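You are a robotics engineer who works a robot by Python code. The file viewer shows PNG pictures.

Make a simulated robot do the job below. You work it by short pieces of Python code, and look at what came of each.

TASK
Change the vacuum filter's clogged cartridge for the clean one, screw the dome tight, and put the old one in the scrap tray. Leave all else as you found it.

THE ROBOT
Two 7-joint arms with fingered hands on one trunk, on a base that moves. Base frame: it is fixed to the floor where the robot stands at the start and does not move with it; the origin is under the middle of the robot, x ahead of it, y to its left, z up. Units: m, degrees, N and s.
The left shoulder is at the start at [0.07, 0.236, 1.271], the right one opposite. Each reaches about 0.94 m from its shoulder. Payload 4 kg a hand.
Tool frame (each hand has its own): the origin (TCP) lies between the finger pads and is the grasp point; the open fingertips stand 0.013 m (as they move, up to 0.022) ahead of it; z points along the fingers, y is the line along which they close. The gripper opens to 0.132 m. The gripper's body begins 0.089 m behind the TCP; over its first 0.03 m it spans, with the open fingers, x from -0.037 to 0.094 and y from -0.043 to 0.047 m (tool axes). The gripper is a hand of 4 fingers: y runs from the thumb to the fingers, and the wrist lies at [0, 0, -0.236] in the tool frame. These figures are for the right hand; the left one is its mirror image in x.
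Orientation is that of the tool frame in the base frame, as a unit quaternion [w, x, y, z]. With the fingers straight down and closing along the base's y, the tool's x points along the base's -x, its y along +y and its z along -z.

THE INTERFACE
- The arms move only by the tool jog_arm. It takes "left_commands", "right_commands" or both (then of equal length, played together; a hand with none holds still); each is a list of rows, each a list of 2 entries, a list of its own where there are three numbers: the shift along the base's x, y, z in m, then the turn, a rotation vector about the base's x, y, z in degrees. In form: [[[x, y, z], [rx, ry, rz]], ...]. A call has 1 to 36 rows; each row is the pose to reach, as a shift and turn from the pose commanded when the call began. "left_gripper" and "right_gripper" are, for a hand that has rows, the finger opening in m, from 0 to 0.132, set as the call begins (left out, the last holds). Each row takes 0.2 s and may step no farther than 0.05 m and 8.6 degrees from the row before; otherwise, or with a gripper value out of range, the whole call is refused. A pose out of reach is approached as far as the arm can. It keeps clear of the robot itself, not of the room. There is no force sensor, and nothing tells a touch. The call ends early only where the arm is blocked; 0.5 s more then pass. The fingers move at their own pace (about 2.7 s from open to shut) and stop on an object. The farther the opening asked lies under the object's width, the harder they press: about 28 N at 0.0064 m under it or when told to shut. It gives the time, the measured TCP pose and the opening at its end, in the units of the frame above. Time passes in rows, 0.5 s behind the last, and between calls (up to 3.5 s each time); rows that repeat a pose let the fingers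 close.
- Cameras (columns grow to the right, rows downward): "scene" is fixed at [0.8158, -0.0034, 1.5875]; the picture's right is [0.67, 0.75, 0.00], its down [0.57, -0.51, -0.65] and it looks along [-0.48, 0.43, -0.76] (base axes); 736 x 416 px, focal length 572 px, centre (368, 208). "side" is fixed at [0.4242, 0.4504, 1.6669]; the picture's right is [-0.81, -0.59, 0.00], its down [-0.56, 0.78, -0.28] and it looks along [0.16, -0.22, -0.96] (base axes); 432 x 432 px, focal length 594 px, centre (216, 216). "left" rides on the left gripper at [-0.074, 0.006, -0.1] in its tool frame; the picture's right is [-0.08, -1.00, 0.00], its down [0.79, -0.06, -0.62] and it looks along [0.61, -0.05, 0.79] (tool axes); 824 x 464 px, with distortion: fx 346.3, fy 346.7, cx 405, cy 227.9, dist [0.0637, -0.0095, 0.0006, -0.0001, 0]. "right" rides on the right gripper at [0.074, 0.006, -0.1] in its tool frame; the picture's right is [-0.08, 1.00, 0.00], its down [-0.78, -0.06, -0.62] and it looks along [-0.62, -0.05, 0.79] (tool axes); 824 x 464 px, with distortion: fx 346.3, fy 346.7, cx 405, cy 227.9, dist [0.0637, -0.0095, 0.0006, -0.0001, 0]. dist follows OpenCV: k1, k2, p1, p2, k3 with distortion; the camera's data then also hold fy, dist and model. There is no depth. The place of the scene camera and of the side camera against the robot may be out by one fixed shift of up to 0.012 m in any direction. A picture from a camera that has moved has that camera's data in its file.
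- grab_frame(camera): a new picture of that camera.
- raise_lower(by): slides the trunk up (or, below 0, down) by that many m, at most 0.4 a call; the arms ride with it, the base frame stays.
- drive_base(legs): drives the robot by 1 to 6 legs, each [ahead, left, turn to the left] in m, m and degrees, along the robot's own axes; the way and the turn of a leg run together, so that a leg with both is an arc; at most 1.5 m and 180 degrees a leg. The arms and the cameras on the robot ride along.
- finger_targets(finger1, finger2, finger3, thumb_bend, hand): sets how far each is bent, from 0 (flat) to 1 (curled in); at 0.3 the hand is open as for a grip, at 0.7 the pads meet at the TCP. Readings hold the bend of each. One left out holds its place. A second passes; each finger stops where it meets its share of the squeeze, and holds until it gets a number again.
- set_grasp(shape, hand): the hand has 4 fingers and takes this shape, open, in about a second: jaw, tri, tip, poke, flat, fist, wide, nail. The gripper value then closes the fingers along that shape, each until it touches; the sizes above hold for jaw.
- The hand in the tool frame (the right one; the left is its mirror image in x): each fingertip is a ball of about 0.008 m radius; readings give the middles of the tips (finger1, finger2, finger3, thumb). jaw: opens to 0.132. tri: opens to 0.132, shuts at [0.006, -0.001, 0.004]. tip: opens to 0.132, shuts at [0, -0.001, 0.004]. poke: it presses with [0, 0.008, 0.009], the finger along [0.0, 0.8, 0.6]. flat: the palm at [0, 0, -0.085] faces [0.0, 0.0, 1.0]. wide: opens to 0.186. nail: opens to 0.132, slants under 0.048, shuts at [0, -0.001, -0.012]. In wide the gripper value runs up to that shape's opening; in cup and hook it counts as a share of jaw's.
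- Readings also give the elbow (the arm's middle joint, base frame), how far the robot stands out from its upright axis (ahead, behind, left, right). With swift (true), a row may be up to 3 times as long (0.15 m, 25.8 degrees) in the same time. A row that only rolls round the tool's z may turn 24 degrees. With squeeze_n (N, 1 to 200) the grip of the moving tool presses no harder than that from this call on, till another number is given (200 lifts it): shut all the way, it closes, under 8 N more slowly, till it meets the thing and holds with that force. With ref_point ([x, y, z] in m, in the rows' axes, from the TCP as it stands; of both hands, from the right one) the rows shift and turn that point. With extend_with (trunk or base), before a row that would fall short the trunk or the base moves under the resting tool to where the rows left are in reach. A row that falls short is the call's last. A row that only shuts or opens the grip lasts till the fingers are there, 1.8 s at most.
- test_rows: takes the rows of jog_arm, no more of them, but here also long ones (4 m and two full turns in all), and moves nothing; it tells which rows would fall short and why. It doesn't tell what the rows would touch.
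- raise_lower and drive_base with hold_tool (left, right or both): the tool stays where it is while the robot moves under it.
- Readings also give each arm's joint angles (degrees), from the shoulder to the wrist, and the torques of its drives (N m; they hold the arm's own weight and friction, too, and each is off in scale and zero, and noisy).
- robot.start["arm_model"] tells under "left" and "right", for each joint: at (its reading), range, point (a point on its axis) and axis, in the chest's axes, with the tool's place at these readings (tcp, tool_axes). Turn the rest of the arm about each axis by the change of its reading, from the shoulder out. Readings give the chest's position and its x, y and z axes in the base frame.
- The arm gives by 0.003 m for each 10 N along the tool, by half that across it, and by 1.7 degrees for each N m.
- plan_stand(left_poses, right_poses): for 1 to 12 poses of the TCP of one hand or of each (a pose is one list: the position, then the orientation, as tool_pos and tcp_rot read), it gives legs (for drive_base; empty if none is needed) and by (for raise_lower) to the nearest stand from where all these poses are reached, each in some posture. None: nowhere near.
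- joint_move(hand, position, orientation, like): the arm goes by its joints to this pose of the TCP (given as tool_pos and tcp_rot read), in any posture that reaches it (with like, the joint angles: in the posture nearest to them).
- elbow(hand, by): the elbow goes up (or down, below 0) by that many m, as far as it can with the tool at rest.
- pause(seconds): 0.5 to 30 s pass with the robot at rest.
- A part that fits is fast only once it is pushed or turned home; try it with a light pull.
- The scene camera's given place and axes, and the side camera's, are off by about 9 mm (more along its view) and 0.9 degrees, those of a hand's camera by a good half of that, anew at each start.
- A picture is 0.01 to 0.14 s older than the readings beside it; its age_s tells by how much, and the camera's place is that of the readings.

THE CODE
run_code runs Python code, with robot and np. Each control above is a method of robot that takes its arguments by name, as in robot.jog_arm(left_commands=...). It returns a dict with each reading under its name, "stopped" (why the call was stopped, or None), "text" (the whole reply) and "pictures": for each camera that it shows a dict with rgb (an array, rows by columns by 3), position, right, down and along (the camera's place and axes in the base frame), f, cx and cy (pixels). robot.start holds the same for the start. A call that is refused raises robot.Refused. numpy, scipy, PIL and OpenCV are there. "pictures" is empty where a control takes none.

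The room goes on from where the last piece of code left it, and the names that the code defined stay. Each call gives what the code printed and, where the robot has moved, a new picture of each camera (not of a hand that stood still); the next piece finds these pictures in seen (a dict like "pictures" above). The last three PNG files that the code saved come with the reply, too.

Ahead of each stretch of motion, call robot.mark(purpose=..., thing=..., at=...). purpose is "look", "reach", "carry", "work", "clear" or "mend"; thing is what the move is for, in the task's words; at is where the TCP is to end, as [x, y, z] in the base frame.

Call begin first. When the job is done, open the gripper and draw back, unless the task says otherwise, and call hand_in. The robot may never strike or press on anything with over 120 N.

Request:
begin()

```text
The code runs in /workdir/runs/start0.
time: 0.0
left_tool_pos: [0.3867, 0.4043, 1.1221]
left_tcp_rot: [-0.001, 0.0, 1.0, -0.001]
left_grip_width: 0.1316
left_shape: jaw
left_bend: [0.3, 0.3, 0.3, 0.3]
left_fingertips: [[-0.0222, 0.0739, 0.0049], [-0.0002, 0.0743, 0.0051], [0.0238, 0.0735, 0.0051], [0.0003, -0.0763, 0.0037]]
left_joint angles: [-2.0, 131.3, 6.9, 125.4, -65.7, 34.6, -133.5]
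left_joint torques: [7.35, 8.82, 5.51, -4.14, -0.06, 0.06, -0.02]
left_elbow: [0.108, 0.4943, 1.5033]
right_tool_pos: [0.4804, 0.0695, 1.086]
right_tcp_rot: [-0.001, 0.0, 1.0, -0.001]
right_grip_width: 0.1322
right_shape: jaw
right_bend: [0.3, 0.3, 0.3, 0.3]
right_fingertips: [[0.0229, 0.0746, 0.0054], [0.0001, 0.0738, 0.0055], [-0.023, 0.0738, 0.0046], [-0.0009, -0.0751, 0.0048]]
right_joint angles: [116.0, 0.5, -99.6, 88.5, -81.3, 26.1, 87.8]
right_joint torques: [20.16, 3.74, 9.63, -2.91, 0.18, 0.12, -0.13]
right_elbow: [0.3847, -0.2098, 1.4186]
trunk travel left (down, up): [-0.75, 0.19]
robot x, y, heading: [0.0004, 0.0028, 0.0]
stands out: [0.524, 0.288, 0.581, 0.294]
chest position: [0.0044, 0.0021, 1.2704]
chest axes: [[1.0, 0.0, -0.003], [0.0, 1.0, -0.0018], [0.003, 0.0018, 1.0]]
at 0 s; pictures: scene, right, left, side
```

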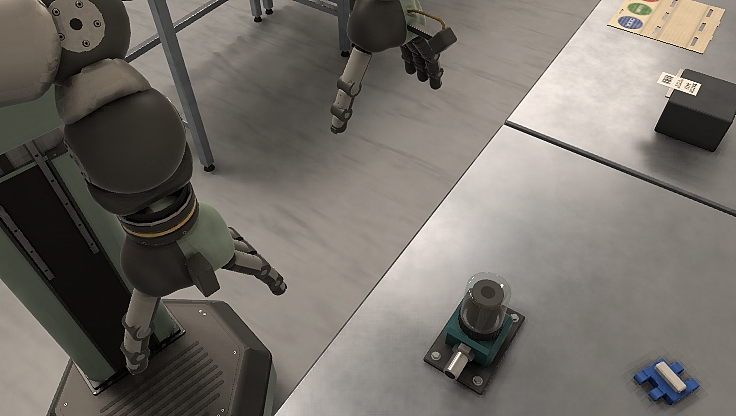

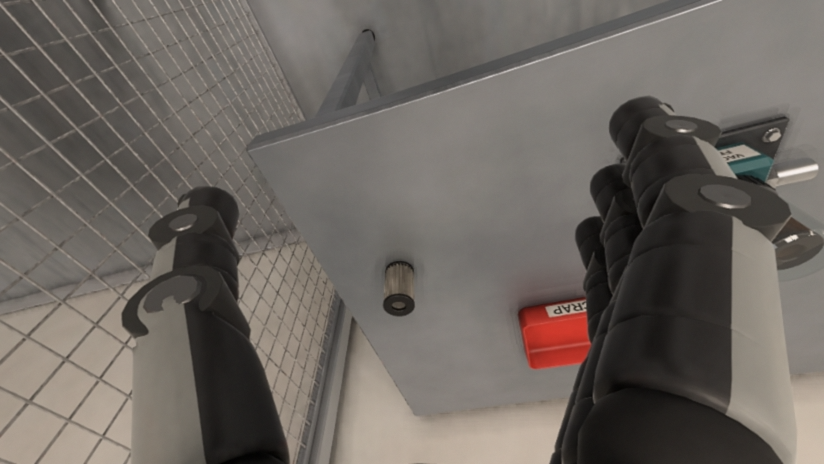

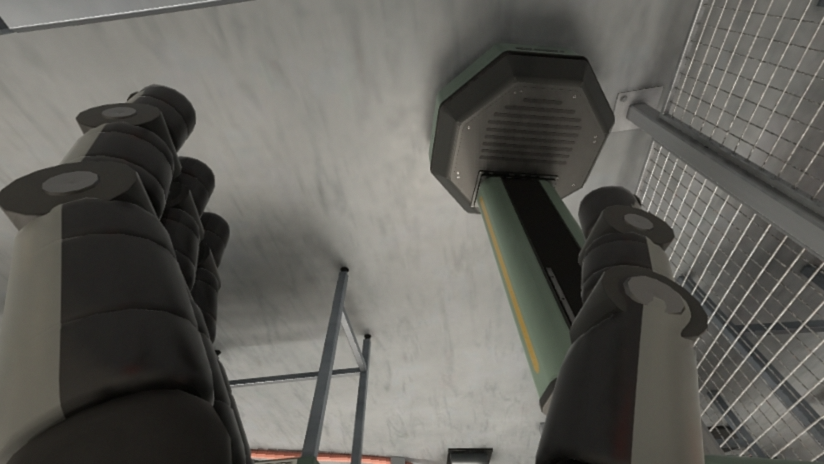

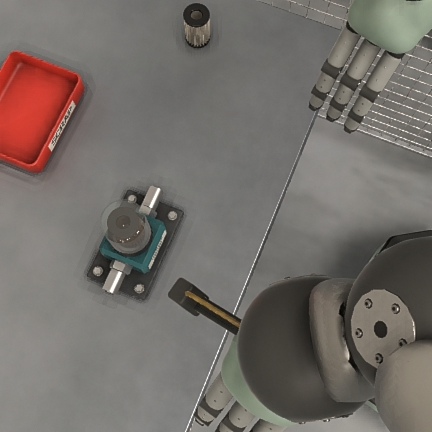

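```python
from PIL import Image
import cv2, json
S=robot.start
print(S.keys())
for k,p in S['pictures'].items():
    print(k,{a:(b if a!='rgb' else b.shape) for a,b in p.items()})
def crop(p,box,s,name):
    im=Image.fromarray(p['rgb']).crop(box)
    im=im.resize((im.width*s,im.height*s),Image.LANCZOS); im.save(name)
P=S['pictures']
crop(P['scene'],(400,250,560,410),6,'a.png')
crop(P['side'],(60,160,210,320),6,'b.png')
crop(P['right'],(340,80,824,400),3,'c.png')
print(S['arm_model'])
```

```text
dict_keys(['stopped', 'text', 'time', 'left_tool_pos', 'left_tcp_rot', 'left_grip_width', 'left_shape', 'left_bend', 'left_fingertips', 'left_joint angles', 'left_joint torques', 'left_elbow', 'right_tool_pos', 'right_tcp_rot', 'right_grip_width', 'right_shape', 'right_bend', 'right_fingertips', 'right_joint angles', 'right_joint torques', 'right_elbow', 'trunk travel left (down, up)', 'robot x, y, heading', 'stands out', 'chest position', 'chest axes', 'pictures', 'arm_model'])
scene {'position': array([ 0.8158, -0.0034,  1.5875]), 'right': array([0.6659, 0.746 , 0.    ]), 'down': array([ 0.5678, -0.5069, -0.6486]), 'along': array([-0.4838,  0.4319, -0.7612]), 'f': 571.5, 'cx': 368.0, 'cy': 208.0, 'age_s': 0.112, 'rgb': (416, 736, 3)}
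right {'position': array([0.4057, 0.0732, 1.1861]), 'right': array([ 7.820e-02,  9.969e-01, -2.000e-04]), 'down': array([ 0.7853, -0.0616,  0.616 ]), 'along': array([ 0.6142, -0.0483, -0.7877]), 'f': 346.3, 'cx': 405.0, 'cy': 227.9, 'fy': 346.7, 'dist': array([ 0.0637, -0.0095,  0.0006, -0.0001,  0.    ]), 'model': 'radial', 'age_s': 0.042, 'rgb': (464, 824, 3)}
left {'position': array([0.4623, 0.4105, 1.2233]), 'right': array([ 7.68e-02, -9.97e-01,  6.00e-04]), 'down': array([-0.7846, -0.0601,  0.6171]), 'along': array([-0.6152, -0.0479, -0.7869]), 'f': 346.3, 'cx': 405.0, 'cy': 227.9, 'fy': 346.7, 'dist': array([ 0.0637, -0.0095,  0.0006, -0.0001,  0.    ]), 'model': 'radial', 'age_s': 0.051, 'rgb': (464, 824, 3)}
side {'position': array([0.4242, 0.4504, 1.6669]), 'right': array([-0.8106, -0.5855,  0.    ]), 'down': array([-0.5628,  0.7792, -0.2759]), 'along': array([ 0.1615, -0.2236, -0.9612]), 'f': 593.5, 'cx': 216.0, 'cy': 216.0, 'age_s': 0.107, 'rgb': (432, 432, 3)}
{'left': {'at': [-2.0, 131.31, 6.9, 125.43, -65.72, 34.62, -133.51], 'range': [[-66.0, 170.0], [-23.0, 147.0], [-147.0, 147.0], [2.0, 144.0], [-84.0, 84.0], [-115.0, 115.0], [-172.0, 172.0]], 'point': [[0.0662, 0.16, 0.0008], [0.0662, 0.2332, 0.0009], [0.0684, 0.3114, 0.0698], [0.1048, 0.4913, 0.2324], [0.3472, 0.369, 0.1563], [0.3799, 0.3999, 0.0919], [0.3801, 0.4, 0.0369]], 'axis': [[0.0, -1.0, -0.0018], [0.9995, 0.0001, -0.032], [-0.0211, -0.75, -0.6611], [0.0963, 0.6567, -0.748], [-0.5941, -0.565, -0.5725], [-0.6884, 0.7254, -0.0015], [-0.005, -0.0026, 1.0]], 'slides': [False, False, False, False, False, False, False], 'tcp': [0.381, 0.4005, -0.1444], 'tool_axes': [[-1.0, 0.0002, -0.005], [0.0002, 1.0, 0.0026], [0.005, 0.0026, -1.0]]}, 'right': {'at': [116.0, 0.48, -99.6, 88.47, -81.35, 26.14, 87.79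], 'range': [[-66.0, 170.0], [-23.0, 147.0], [-147.0, 147.0], [2.0, 144.0], [-84.0, 84.0], [-115.0, 115.0], [-172.0, 172.0]], 'point': [[0.0662, -0.1645, 0.0002], [0.0662, -0.2378, 0.0001], [0.1598, -0.2387, 0.046], [0.3805, -0.21, 0.1487], [0.438, 0.065, 0.1256], [0.4729, 0.0638, 0.0553], [0.4732, 0.0639, 0.0003]], 'axis': [[0.0, -1.0, -0.0018], [0.4411, 0.0016, -0.8975], [0.8974, -0.0092, 0.441], [-0.4336, 0.1652, 0.8858], [0.895, -0.0355, 0.4447], [0.0385, 0.9993, 0.0023], [0.0048, 0.0021, -1.0]], 'slides': [False, False, False, False, False, False, False], 'tcp': [0.474, 0.0643, -0.1811], 'tool_axes': [[-1.0, 0.0, -0.0048], [0.0, 1.0, 0.0021], [0.0048, 0.0021, -1.0]]}}
at 0 s; pictures: a.png, b.png, c.png
```

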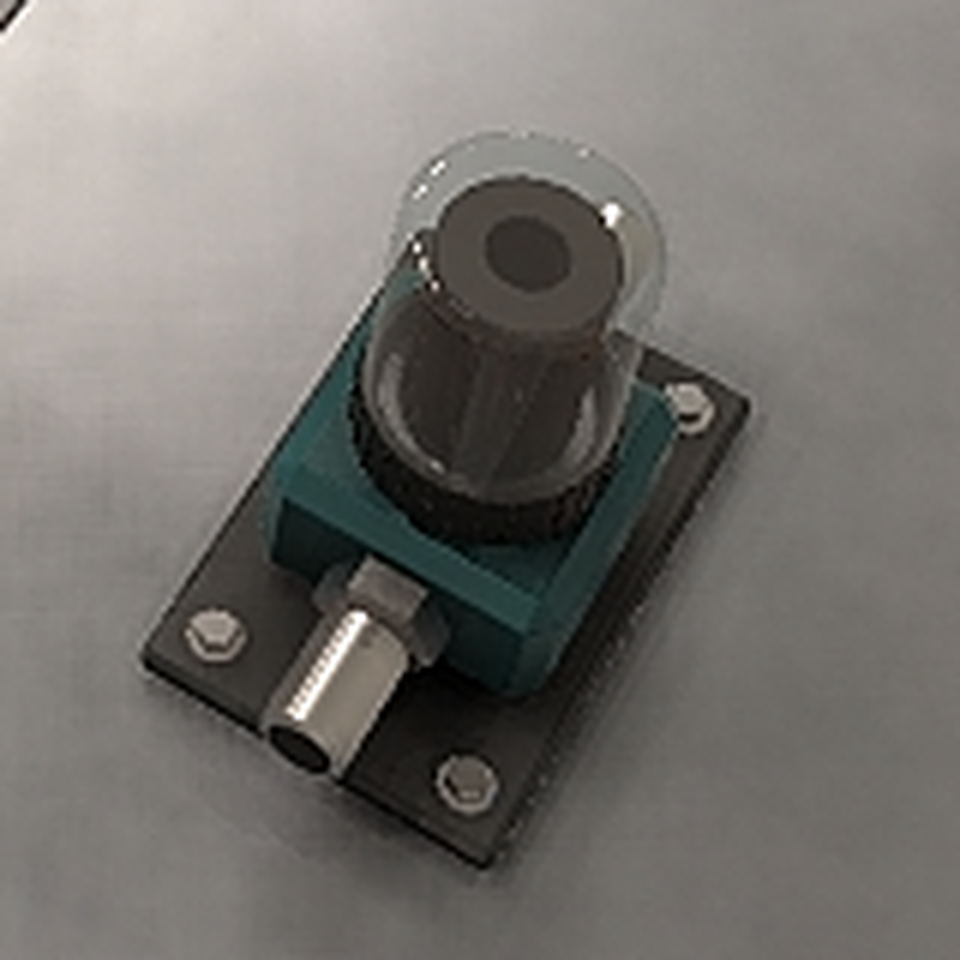

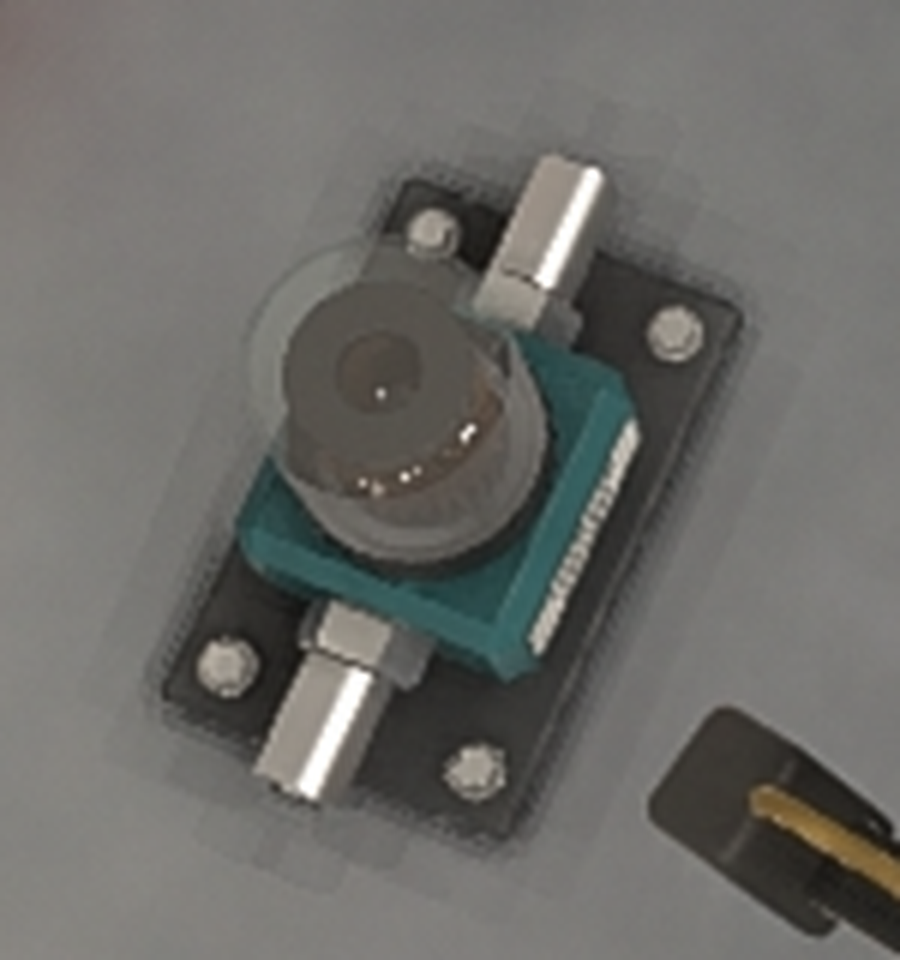

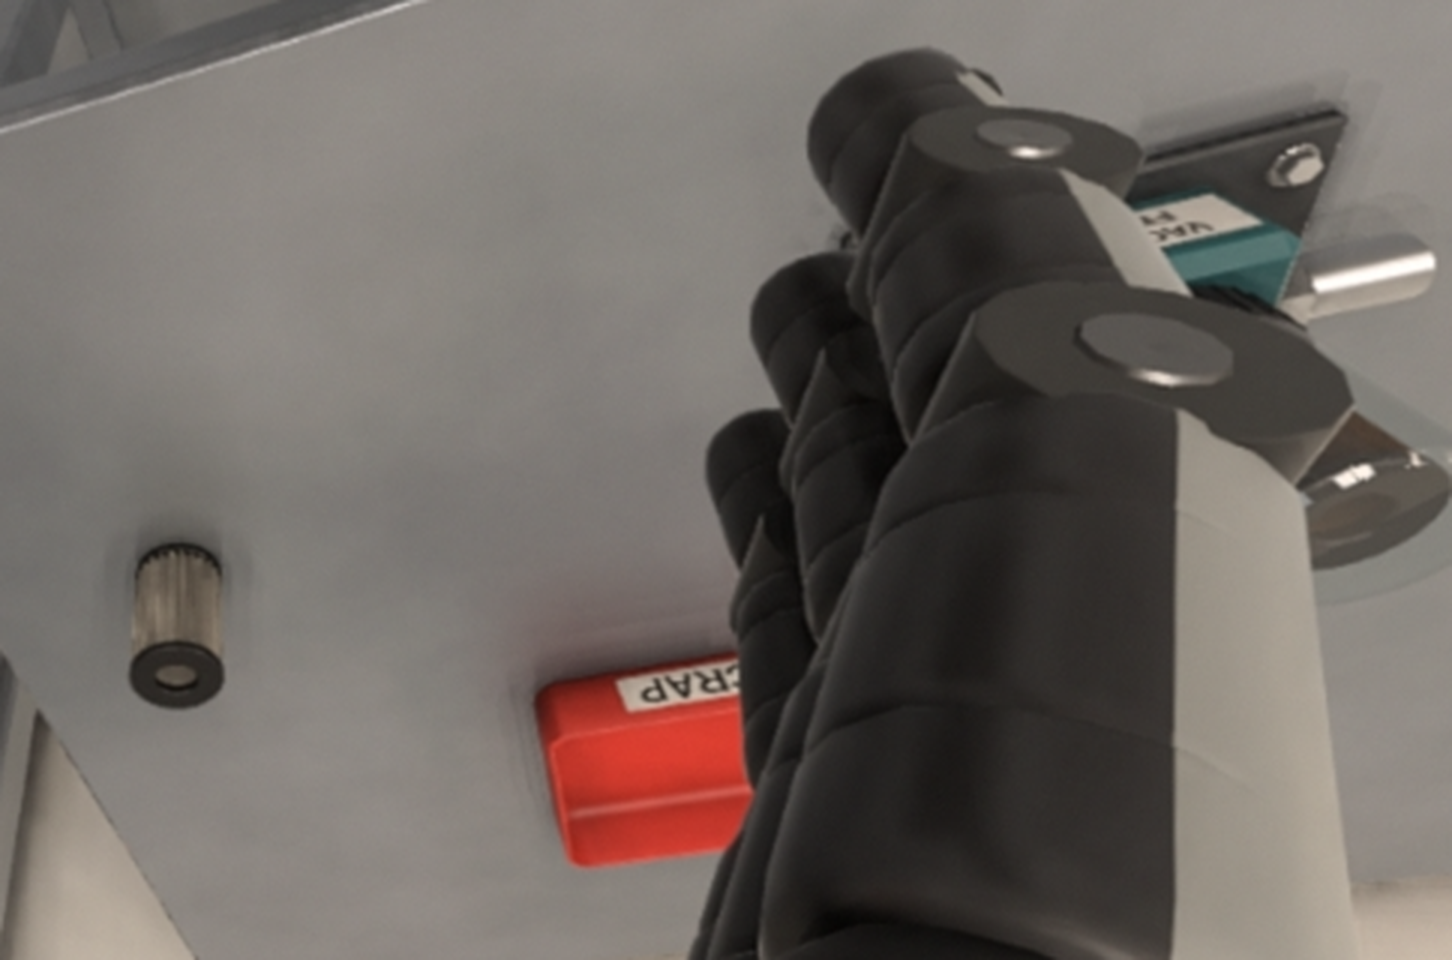

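```python
from scipy.spatial.transform import Rotation as R
np.set_printoptions(precision=4,suppress=True)
def ray(p,u,v):
    if 'dist' in p and p.get('dist') is not None:
        K=np.array([[p['f'],0,p['cx']],[0,p.get('fy',p['f']),p['cy']],[0,0,1]])
        x,y=cv2.undistortPoints(np.array([[[u,v]]],float),K,np.array(p['dist'],float))[0,0]
    else:
        x,y=(u-p['cx'])/p['f'],(v-p['cy'])/p['f']
    d=np.array(p['along'])+x*np.array(p['right'])+y*np.array(p['down'])
    return np.array(p['position'],float),d/np.linalg.norm(d)
def tri(*rs):
    A=np.zeros((3,3));b=np.zeros(3)
    for o,d in rs:
        M=np.eye(3)-np.outer(d,d);A+=M;b+=M@o
    X=np.linalg.solve(A,b)
    return X,[float(np.round(np.linalg.norm(np.cross(X-o,d)),4)) for o,d in rs]
def onz(r,z):
    o,d=r;return o+d*(z-o[2])/d[2]
def proj(p,X):
    X=np.atleast_2d(X)-np.array(p['position'])
    c=np.stack([X@p['right'],X@p['down'],X@p['along']],1)
    if p.get('dist') is not None:
        K=np.array([[p['f'],0,p['cx']],[0,p.get('fy',p['f']),p['cy']],[0,0,1]])
        return cv2.projectPoints(c,np.zeros(3),np.zeros(3),K,np.array(p['dist'],float))[0][:,0]
    return np.stack([p['cx']+p['f']*c[:,0]/c[:,2],p['cy']+p['f']*c[:,1]/c[:,2]],1)
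sc,sd,rt=P['scene'],P['side'],P['right']
print('near -y',tri(ray(sc,435.8,355.8),ray(sd,172.8,215.5)))
print('far -y',tri(ray(sc,477.8,380.8),ray(sd,132.2,198.8)))
print('far +y',tri(ray(sc,514.7,318),ray(sd,97.8,270.8)))
print('near +y',tri(ray(rt,772.3,135),ray(sd,139.2,288.7)))
print('cart top',tri(ray(sc,400+528/6,250+255/6),ray(sd,60+378/6,160+372/6)))
print('new top',tri(ray(rt,340+177/3,80+675/3),ray(sd,196.5,15)))
crop(sd,(160,0,240,70),10,'a.png')
crop(sd,(0,40,100,190),6,'b.png')
crop(rt,(360,240,440,330),10,'c.png')
```

```text
near -y (array([0.6118, 0.2996, 0.8602]), [0.0027, 0.0027])
far -y (array([0.6737, 0.3143, 0.8617]), [0.0033, 0.0033])
far +y (array([0.6473, 0.4238, 0.8639]), [0.0031, 0.0031])
near +y (array([0.5809, 0.4089, 0.8582]), [0.0039, 0.0039])
cart top (array([0.6287, 0.3625, 0.9748]), [0.0018, 0.0018])
new top (array([0.7597, 0.0361, 0.895 ]), [0.0021, 0.0021])
at 0 s; pictures: a.png, b.png, c.png
```

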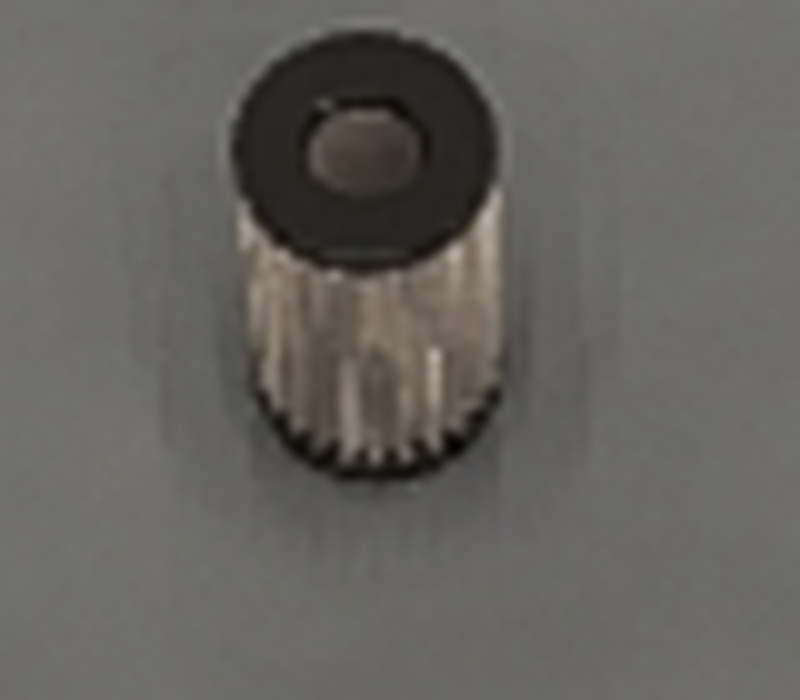

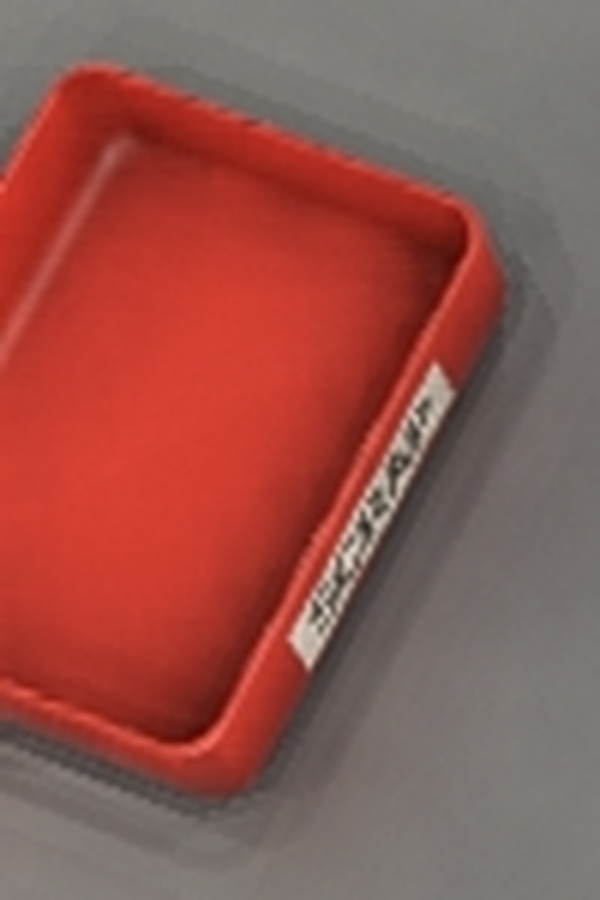

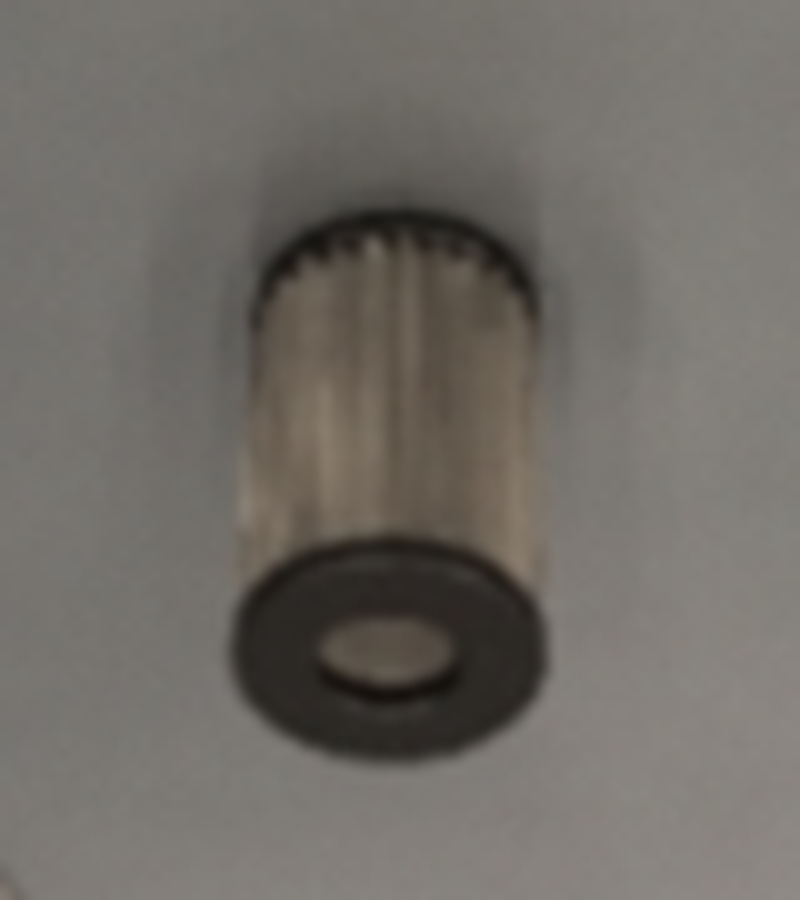

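```python
from PIL import ImageDraw
def Rq(q): return R.from_quat([q[1],q[2],q[3],q[0]])
def tips(r,h):
    return np.array(r[h+'_tool_pos'])+Rq(r[h+'_tcp_rot']).apply(np.array(r[h+'_fingertips']))
def overlay(p,box,s,name,pts=(),curves=(),gain=1.0):
    a=p['rgb']
    if gain!=1: a=np.clip(255*(a/255.)**(1/gain),0,255).astype(np.uint8)
    im=Image.fromarray(a).crop(box); im=im.resize((im.width*s,im.height*s),Image.BICUBIC)
    d=ImageDraw.Draw(im)
    for X,r in pts:
        u,v=proj(p,X)[0]; dist=(np.array(X)-p['position'])@p['along']; rr=r*p['f']/dist*s
        u=(u-box[0])*s; v=(v-box[1])*s
        d.ellipse([u-rr,v-rr,u+rr,v+rr],outline=(0,255,0))
    for c in curves:
        q=(proj(p,c)-np.array(box[:2]))*s
        d.line([tuple(x) for x in q],fill=(255,255,0))
    im.save(name); return im
T=[(x,0.008) for h in('left','right') for x in tips(S,h)]
overlay(sd,(180,60,400,432),4,'a.png',T,gain=1.4)
overlay(sc,(100,40,470,400),4,'b.png',T,gain=1.4)
for z in (0.835,0.845):
    print(z)
    print('edge scene',onz(ray(sc,276,414),z),onz(ray(sc,505,122),z),onz(ray(sc,735,213),z))
    print('edge side',onz(ray(sd,187,430),z),onz(ray(sd,316,118),z))
    print('edge right',onz(ray(rt,249,150),z),onz(ray(rt,720,0),z),onz(ray(rt,416,415),z))
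    print('new near edge',onz(ray(rt,399.7,261),z),onz(ray(sd,197.7,48),z))
    print('blue',onz(ray(sc,667,385),z),'box',onz(ray(sc,690,135),z))
    print('tray',[onz(ray(sd,u,v),z+0.035) for u,v in[(13,50),(81,74),(35,168)]])
print('tray corner',tri(ray(sd,81,74),ray(rt,523,327)),tri(ray(sd,13,50),ray(rt,531,369)))
print('label',tri(ray(sd,73.5,100.5),ray(rt,549,317)))
```

```text
0.835
edge scene [0.5236 0.0942 0.835 ] [0.3513 0.7756 0.835 ] [0.7655 0.8861 0.835 ]
edge side [0.4228 0.5178 0.835 ] [0.5313 0.0407 0.835 ]
edge right [ 0.5598 -0.1081  0.835 ] [0.4637 0.3271 0.835 ] [1.192  0.0353 0.835 ]
new near edge [0.737  0.0398 0.835 ] [0.75  0.049 0.835]
blue [0.8474 0.5169 0.835 ] box [0.6149 1.0138 0.835 ]
tray [array([0.9616, 0.2329, 0.87  ]), array([0.852 , 0.2039, 0.87  ]), array([0.8097, 0.3587, 0.87  ])]
0.845
edge scene [0.5275 0.0929 0.845 ] [0.3575 0.7653 0.845 ] [0.7662 0.8743 0.845 ]
edge side [0.4228 0.517  0.845 ] [0.53   0.0456 0.845 ]
edge right [ 0.5554 -0.1029  0.845 ] [0.462  0.3199 0.845 ] [1.1696 0.0364 0.845 ]
new near edge [0.7276 0.0407 0.845 ] [0.746  0.0538 0.845 ]
blue [0.847 0.51  0.845] box [0.6175 1.0003 0.845 ]
tray [array([0.9549, 0.2356, 0.88  ]), array([0.8466, 0.207 , 0.88  ]), array([0.8049, 0.3598, 0.88  ])]
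tray corner (array([0.8463, 0.2083, 0.8755]), [0.0033, 0.0033]) (array([0.957 , 0.2355, 0.8749]), [0.0015, 0.0015])
label (array([0.832 , 0.2455, 0.8691]), [0.0018, 0.0018])
at 0 s; pictures: a.png, b.png
```

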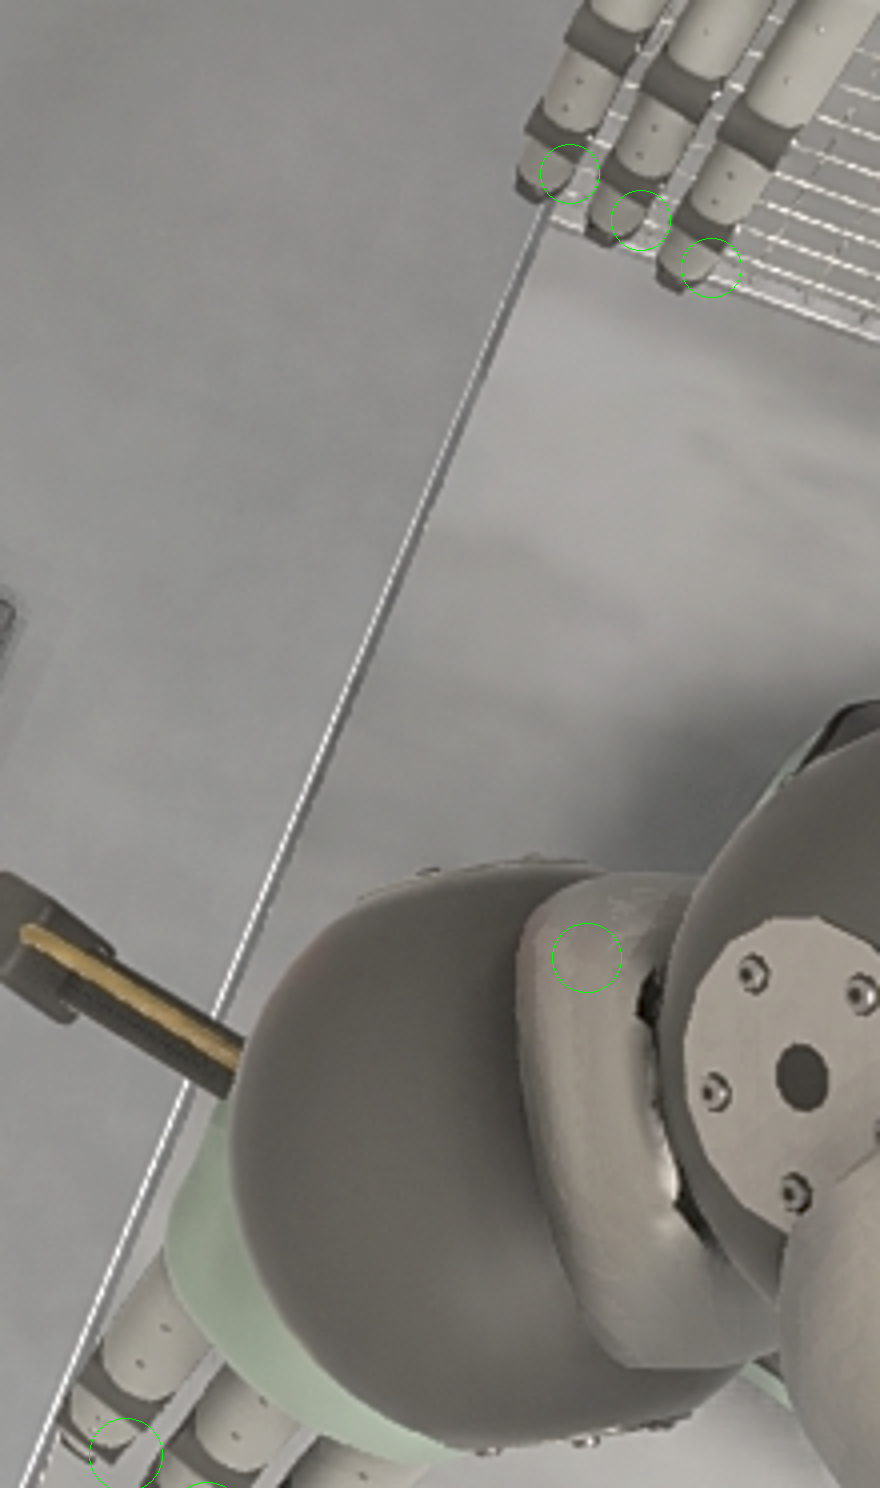

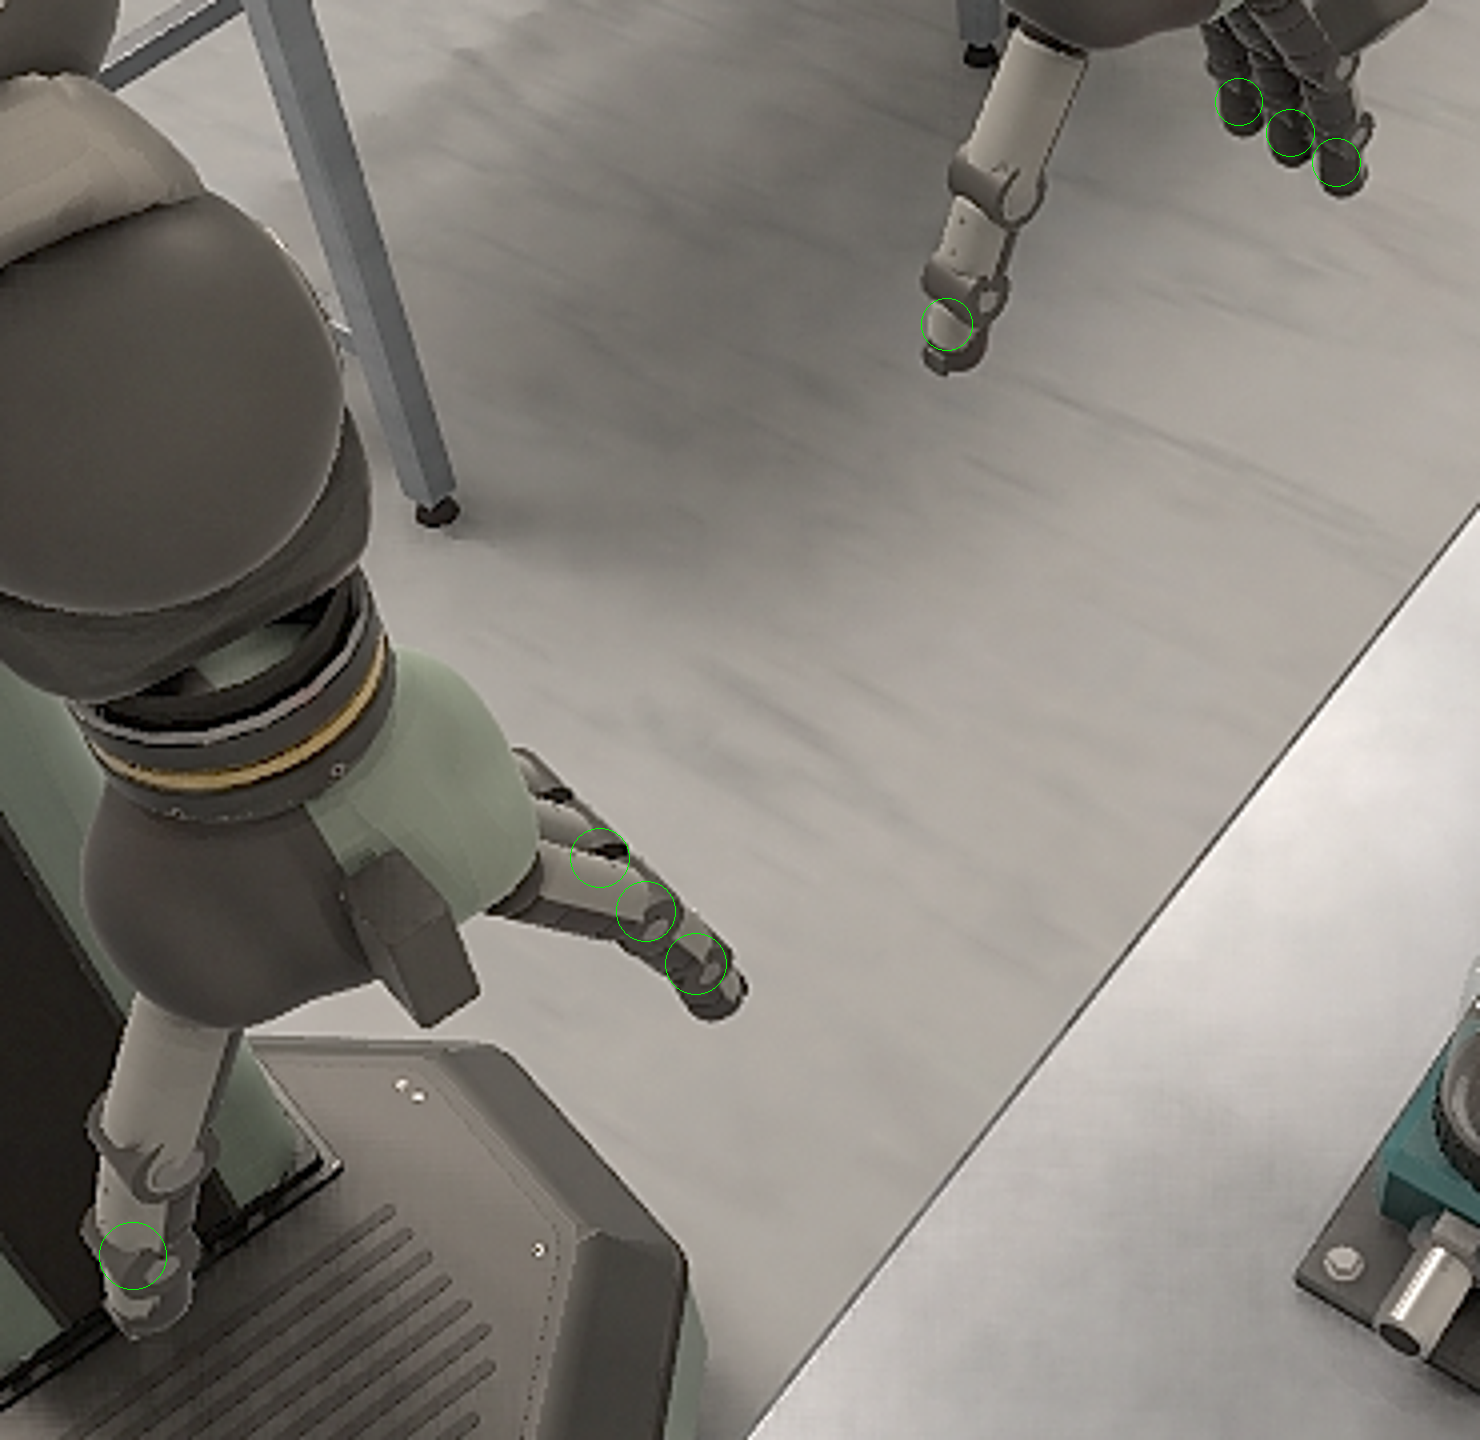

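```python
from scipy.optimize import least_squares
AM=S['arm_model']
def fk(h,q):
    m=AM[h]; Rm=np.eye(3); t=np.zeros(3); pts=[]
    for i in range(7):
        a=np.array(m['axis'][i]);a=a/np.linalg.norm(a);p=np.array(m['point'][i])
        pts.append(Rm@p+t)
        Ri=R.from_rotvec(a*np.radians(q[i]-m['at'][i])).as_matrix()
        t=Rm@(p-Ri@p)+t; Rm=Rm@Ri
    return Rm@np.array(m['tcp'])+t, Rm@np.array(m['tool_axes']).T, pts
def down(yaw): return R.from_euler('z',yaw,degrees=True)*R.from_quat([0,1,0,0])
def quat(r):
    x,y,z,w=r.as_quat(); return [float(w),float(x),float(y),float(z)]
def ik(h,stand,pos,rot,q0,zc=1.2704):
    Rb=R.from_euler('z',stand[2],degrees=True)
    p=Rb.inv().apply(np.array(pos)-[stand[0],stand[1],zc])-[0.004,0,0]; Rt=(Rb.inv()*rot)
    rg=np.array(AM[h]['range']);mid=rg.mean(1);hw=(rg[:,1]-rg[:,0])/2
    def f(q):
        a,b,_=fk(h,q)
        return np.r_[(a-p)*1000,(R.from_matrix(b)*Rt.inv()).as_rotvec()*300,0.5*((q-mid)/hw)[:6]**3]
    s=least_squares(f,np.clip(q0,rg[:,0]+1,rg[:,1]-1),bounds=(rg[:,0],rg[:,1]))
    return np.round(s.x,0),round(float(np.linalg.norm(s.fun[:6])),1)
n=np.array([np.cos(np.radians(14)),np.sin(np.radians(14))]);t=np.array([-n[1],n[0]])
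for a,b,hd in [(0.22,0.12,14),(0.25,0.14,14),(0.28,0.16,14),(0.24,0.16,25),(0.27,0.16,5)]:
    st=[*(a*n+b*t),hd]; print('stand',np.round(st,3))
    print(' L dome',ik('left',st,[0.625,0.362,0.95],down(hd),AM['left']['at']))
    print(' L aside',ik('left',st,[0.57,0.58,1.06],down(hd+180),AM['left']['at'][:6]+[40]))
    for nm,p in [('filt',[0.625,0.362,0.96]),('filt up',[0.625,0.362,1.04]),('tray',[0.865,0.275,0.89]),('new',[0.76,0.036,0.88])]:
        print(' R',nm,ik('right',st,p,down(hd),AM['right']['at']))
print(robot.plan_stand(left_poses=[[0.625,0.362,0.95]+quat(down(14)),[0.625,0.362,1.06]+quat(down(194))],right_poses=[[0.625,0.362,0.96]+quat(down(14)),[0.625,0.362,1.05]+quat(down(14)),[0.87,0.28,0.89]+quat(down(14)),[0.76,0.036,0.88]+quat(down(14))])['text'])
```

```text
stand [ 0.184  0.17  14.   ]
 L dome (array([-66., 147.,  60., 119., -59.,   9., -96.]), 55.2)
 L aside (array([-36., 136.,  33., 116., -62.,  27.,  61.]), 0.0)
 R filt (array([ 111.,   -5., -116.,   90.,  -62.,   21.,   96.]), 0.0)
 R filt up (array([ 122.,   -5., -115.,   92.,  -61.,   31.,   97.]), 0.0)
 R tray (array([  94.,   -9., -136.,   35.,  -62.,   39.,   53.]), 0.0)
 R new (array([ 100.,   43., -119.,   99.,  -67.,    4.,   55.]), 0.0)
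stand [ 0.209  0.196 14.   ]
 L dome (array([-66., 147.,  62., 124., -59.,   8., -91.]), 62.4)
 L aside (array([-34., 135.,  35., 123., -62.,  25.,  67.]), 0.0)
 R filt (array([ 112.,   -2., -115.,   99.,  -61.,   18.,  101.]), 0.0)
 R filt up (array([ 123.,   -1., -113.,  101.,  -60.,   29.,  102.]), 0.0)
 R tray (array([  95.,    2., -123.,   53.,  -67.,   24.,   53.]), 0.0)
 R new (array([ 100.,   49., -119.,  105.,  -68.,    1.,   55.]), 0.0)
stand [ 0.233  0.223 14.   ]
 L dome (array([-66., 147.,  63., 128., -58.,   7., -87.]), 71.9)
 L aside (array([-32., 135.,  37., 130., -61.,  24.,  73.]), 0.0)
 R filt (array([ 113.,    1., -115.,  108.,  -61.,   15.,  105.]), 0.0)
 R filt up (array([ 124.,    3., -112.,  109.,  -60.,   26.,  107.]), 0.0)
 R tray (array([  98.,   10., -121.,   67.,  -65.,   18.,   59.]), 0.0)
 R new (array([ 100.,   55., -119.,  111.,  -69.,   -1.,   54.]), 0.0)
stand [ 0.194  0.213 25.   ]
 L dome (array([-66., 147.,  64., 125., -52.,   7., -89.]), 137.5)
 L aside (array([-54., 147.,  59., 111., -70.,  25.,  74.]), 0.0)
 R filt (array([ 113.,   15., -118.,  111.,  -62.,   14.,   94.]), 0.0)
 R filt up (array([ 125.,   15., -117.,  112.,  -62.,   25.,   95.]), 0.0)
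 R tray (array([  98.,   24., -121.,   70.,  -66.,   16.,   47.]), 0.0)
 R new (array([  98.,   70., -115.,  111.,  -73.,   -3.,   40.]), 0.0)
stand [0.223 0.221 5.   ]
 L dome (array([-66., 147.,  61., 127., -62.,   6., -89.]), 27.5)
 L aside (array([-18., 128.,  20., 135., -62.,  24.,  64.]), 0.0)
 R filt (array([ 112.,   -9., -113.,   98.,  -62.,   18.,  106.]), 0.0)
 R filt up (array([ 124.,   -7., -110.,   99.,  -60.,   29.,  108.]), 0.0)
 R tray (array([  95.,   -9., -125.,   45.,  -66.,   28.,   58.]), 0.0)
 R new (array([ 100.,   39., -120.,  101.,  -66.,    4.,   61.]), 0.0)
legs: [[0.3, 0.3, 0.0]]
by: 0.0
at 0 s; pictures: scene, side
```

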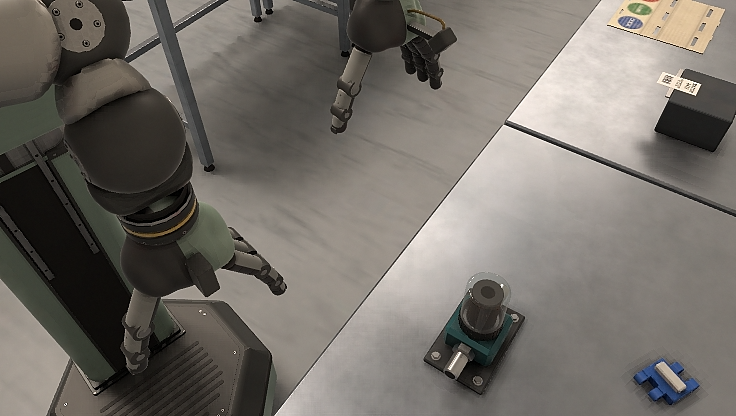

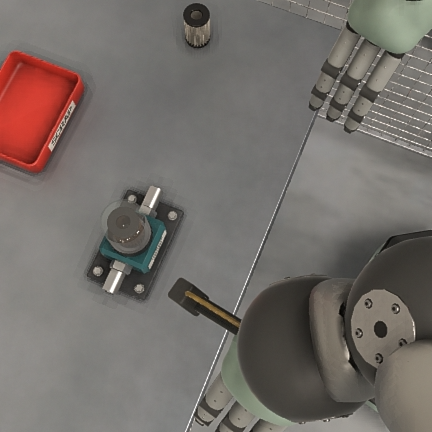

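```python
rng=np.random.default_rng(0)
st=[0.21,0.20,14]
sols=set()
for i in range(25):
    rg=np.array(AM['left']['range']);q0=rng.uniform(rg[:,0],rg[:,1])
    q,e=ik('left',st,[0.625,0.362,0.95],down(14),q0)
    if e<2: sols.add(tuple(q))
for s_ in sols: print(s_)
for yaw in (-90,-60,-30,0,14,60):
    print(yaw,ik('left',st,[0.625,0.362,0.95],down(yaw),[105,25,-115,110,-62,10,-100]))
q1,_=ik('left',st,[0.625,0.362,1.08],down(-30),[105,25,-115,110,-62,10,-100])
q0=np.array(AM['left']['at'])
print(q1)
for s_ in np.linspace(0,1,9):
    a,b,pts=fk('left',q0+(q1-q0)*s_);print(a+[0,0,1.27],b[:,2],pts[3]+[0,0,1.27])
# the present posture from other stands
for st2 in ([0.28,0.2,-5],[0.26,0.15,0],[0.28,0.18,-10],[0.3,0.15,0]):
    print(st2,ik('left',st2,[0.625,0.362,0.95],down(st2[2]),AM['left']['at']),ik('right',st2,[0.865,0.275,0.89],down(st2[2]),AM['right']['at']),ik('right',st2,[0.625,0.362,0.96],down(st2[2]),AM['right']['at']))
```

```text
(np.float64(112.0), np.float64(17.0), np.float64(-119.0), np.float64(114.0), np.float64(-62.0), np.float64(11.0), np.float64(-85.0))
-90 (array([ 135.,   -5., -147.,  118.,  -22.,   19., -172.]), 15.6)
-60 (array([ 112.,   17., -119.,  114.,  -62.,   11., -159.]), 0.0)
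-30 (array([ 112.,   17., -119.,  114.,  -62.,   11., -129.]), 0.0)
0 (array([ 112.,   17., -119.,  114.,  -62.,   11.,  -99.]), 0.0)
14 (array([ 112.,   17., -119.,  114.,  -62.,   11.,  -85.]), 0.0)
60 (array([ 112.,   17., -119.,  114.,  -62.,   11.,  -39.]), 0.0)
[ 130.   19. -116.  116.  -63.   30. -129.]
[0.381  0.4005 1.1256] [ 0.005   0.0026 -1.    ] [0.1048 0.4913 1.5024]
[0.379  0.4041 1.1057] [ 0.1073 -0.2428 -0.9641] [0.057  0.5439 1.4293]
[0.3947 0.3613 1.0803] [ 0.1589 -0.4774 -0.8642] [0.0561 0.5742 1.3438]
[0.4188 0.2825 1.0698] [ 0.1228 -0.6577 -0.7433] [0.1009 0.5803 1.2728]
[0.4326 0.1871 1.0774] [ 0.0049 -0.7454 -0.6666] [0.1766 0.5625 1.2383]
[0.4262 0.099  1.0893] [-0.1389 -0.7166 -0.6836] [0.2591 0.5232 1.2507]
[0.4092 0.0407 1.0896] [-0.2251 -0.5669 -0.7925] [0.3234 0.4662 1.3063]
[0.405  0.027  1.0776] [-0.1874 -0.3139 -0.9308] [0.3508 0.3965 1.3896]
[0.4328 0.0609 1.0764] [-0.018   0.0051 -0.9998] [0.3332 0.3192 1.4784]
[0.28, 0.2, -5] (array([-55., 143.,  46., 144., -56.,   1., -84.]), 0.0) (array([  95.,  -23., -126.,   44.,  -65.,   30.,   72.]), 0.0) (array([ 112.,  -23., -107.,   93.,  -63.,   19.,  118.]), 0.0)
[0.26, 0.15, 0] (array([-53., 140.,  42., 138., -55.,   4., -93.]), 0.0) (array([  95.,  -23., -130.,   41.,  -62.,   33.,   72.]), 11.9) (array([ 95., -23., -95.,  78., -84.,   7., 101.]), 2.4)
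[0.28, 0.18, -10] (array([-66., 125.,  58., 144., -72.,   1., -95.]), 17.4) (array([  86.,  -23., -102.,   41.,  -77.,    5.,   65.]), 31.2) (array([ 93., -23., -92.,  87., -84.,   3., 110.]), 26.1)
[0.3, 0.15, 0] (array([-66., 131.,  59., 144., -70.,   0., -89.]), 4.2) (array([  95.,  -21., -122.,   49.,  -67.,   26.,   73.]), 0.0) (array([ 95., -23., -94.,  85., -84.,   5., 109.]), 5.5)
at 0 s; pictures: none, as the robot has not moved
```

```python
print('legs on floor',onz(ray(sc,208,168),0),onz(ray(rt,368,35),0),onz(ray(sc,345,53),0))
robot.mark(purpose="reach",thing="vacuum filter's dome",at=[0.49,0.68,1.12])
r=robot.drive_base(legs=[[0.232,0.170,14]])
print(r['text'])
```

```text
legs on floor [-0.7588  0.57   -0.    ] [ 0.5921 -0.0525  0.    ] [-0.9868  1.4595  0.    ]
time: 2.6
left_tool_pos: [0.4863, 0.6865, 1.1221]
left_tcp_rot: [-0.001, -0.124, 0.992, -0.001]
left_grip_width: 0.1316
left_shape: jaw
left_bend: [0.3, 0.3, 0.3, 0.3]
left_fingertips: [[-0.0222, 0.0739, 0.0049], [-0.0002, 0.0743, 0.0051], [0.0238, 0.0735, 0.0051], [0.0003, -0.0763, 0.0037]]
left_joint angles: [-2.0, 131.3, 6.9, 125.5, -65.7, 34.7, -133.5]
left_joint torques: [7.84, 8.59, 5.25, -4.3, -0.14, 0.05, 0.05]
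left_elbow: [0.1904, 0.7037, 1.5037]
right_tool_pos: [0.6574, 0.3828, 1.0871]
right_tcp_rot: [-0.002, -0.124, 0.992, -0.001]
right_grip_width: 0.1322
right_shape: jaw
right_bend: [0.3, 0.3, 0.3, 0.3]
right_fingertips: [[0.0229, 0.0746, 0.0054], [0.0001, 0.0738, 0.0055], [-0.023, 0.0738, 0.0046], [-0.0009, -0.0751, 0.0048]]
right_joint angles: [116.0, 0.5, -99.6, 88.5, -81.4, 26.2, 87.8]
right_joint torques: [20.33, 4.11, 9.25, -3.38, 0.14, -0.03, -0.05]
right_elbow: [0.6322, 0.0947, 1.4182]
trunk travel left (down, up): [-0.75, 0.19]
robot x, y, heading: [0.2067, 0.196, 14.3]
stands out: [0.524, 0.288, 0.582, 0.293]
chest position: [0.2131, 0.2028, 1.271]
chest axes: [[0.9693, 0.2459, -0.0033], [-0.2459, 0.9693, -0.0023], [0.0027, 0.003, 1.0]]
at 3 s; pictures: scene, right, left, side
```

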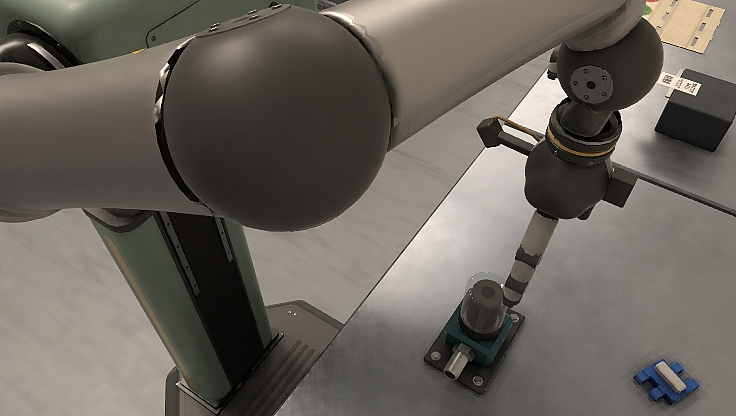

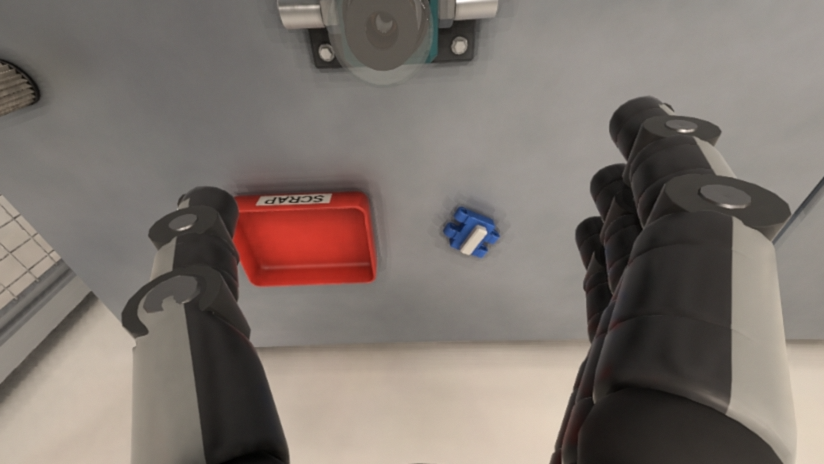

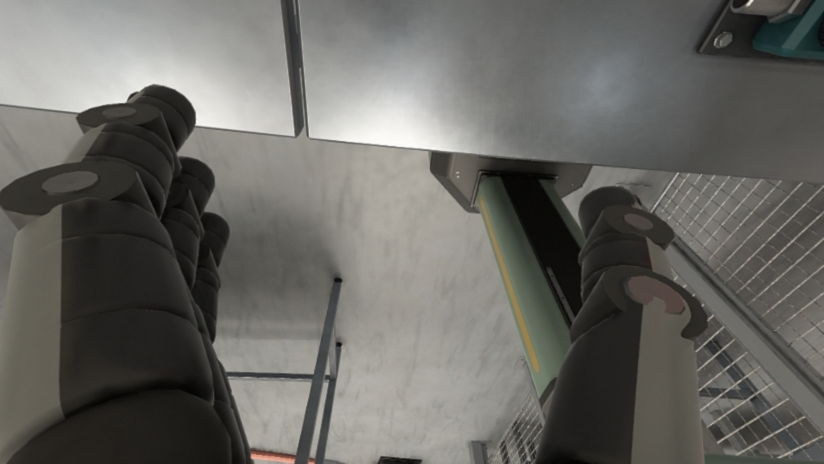

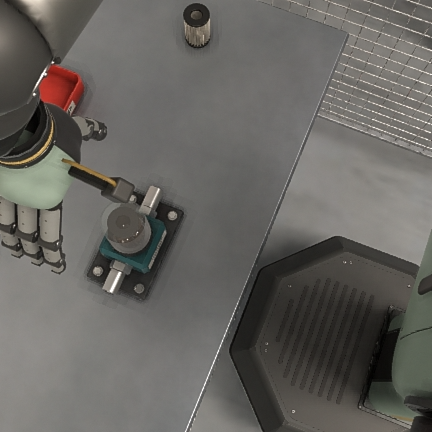

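```python
V1=dict(seen); R1=r
overlay(V1['right'],(270,0,510,100),6,'a.png',gain=1.3)
overlay(V1['right'],(220,170,520,300),5,'b.png',gain=1.2)
overlay(V1['left'],(680,0,824,80),8,'c.png',gain=1.3)
```

```text
at 3 s; pictures: a.png, b.png, c.png
```

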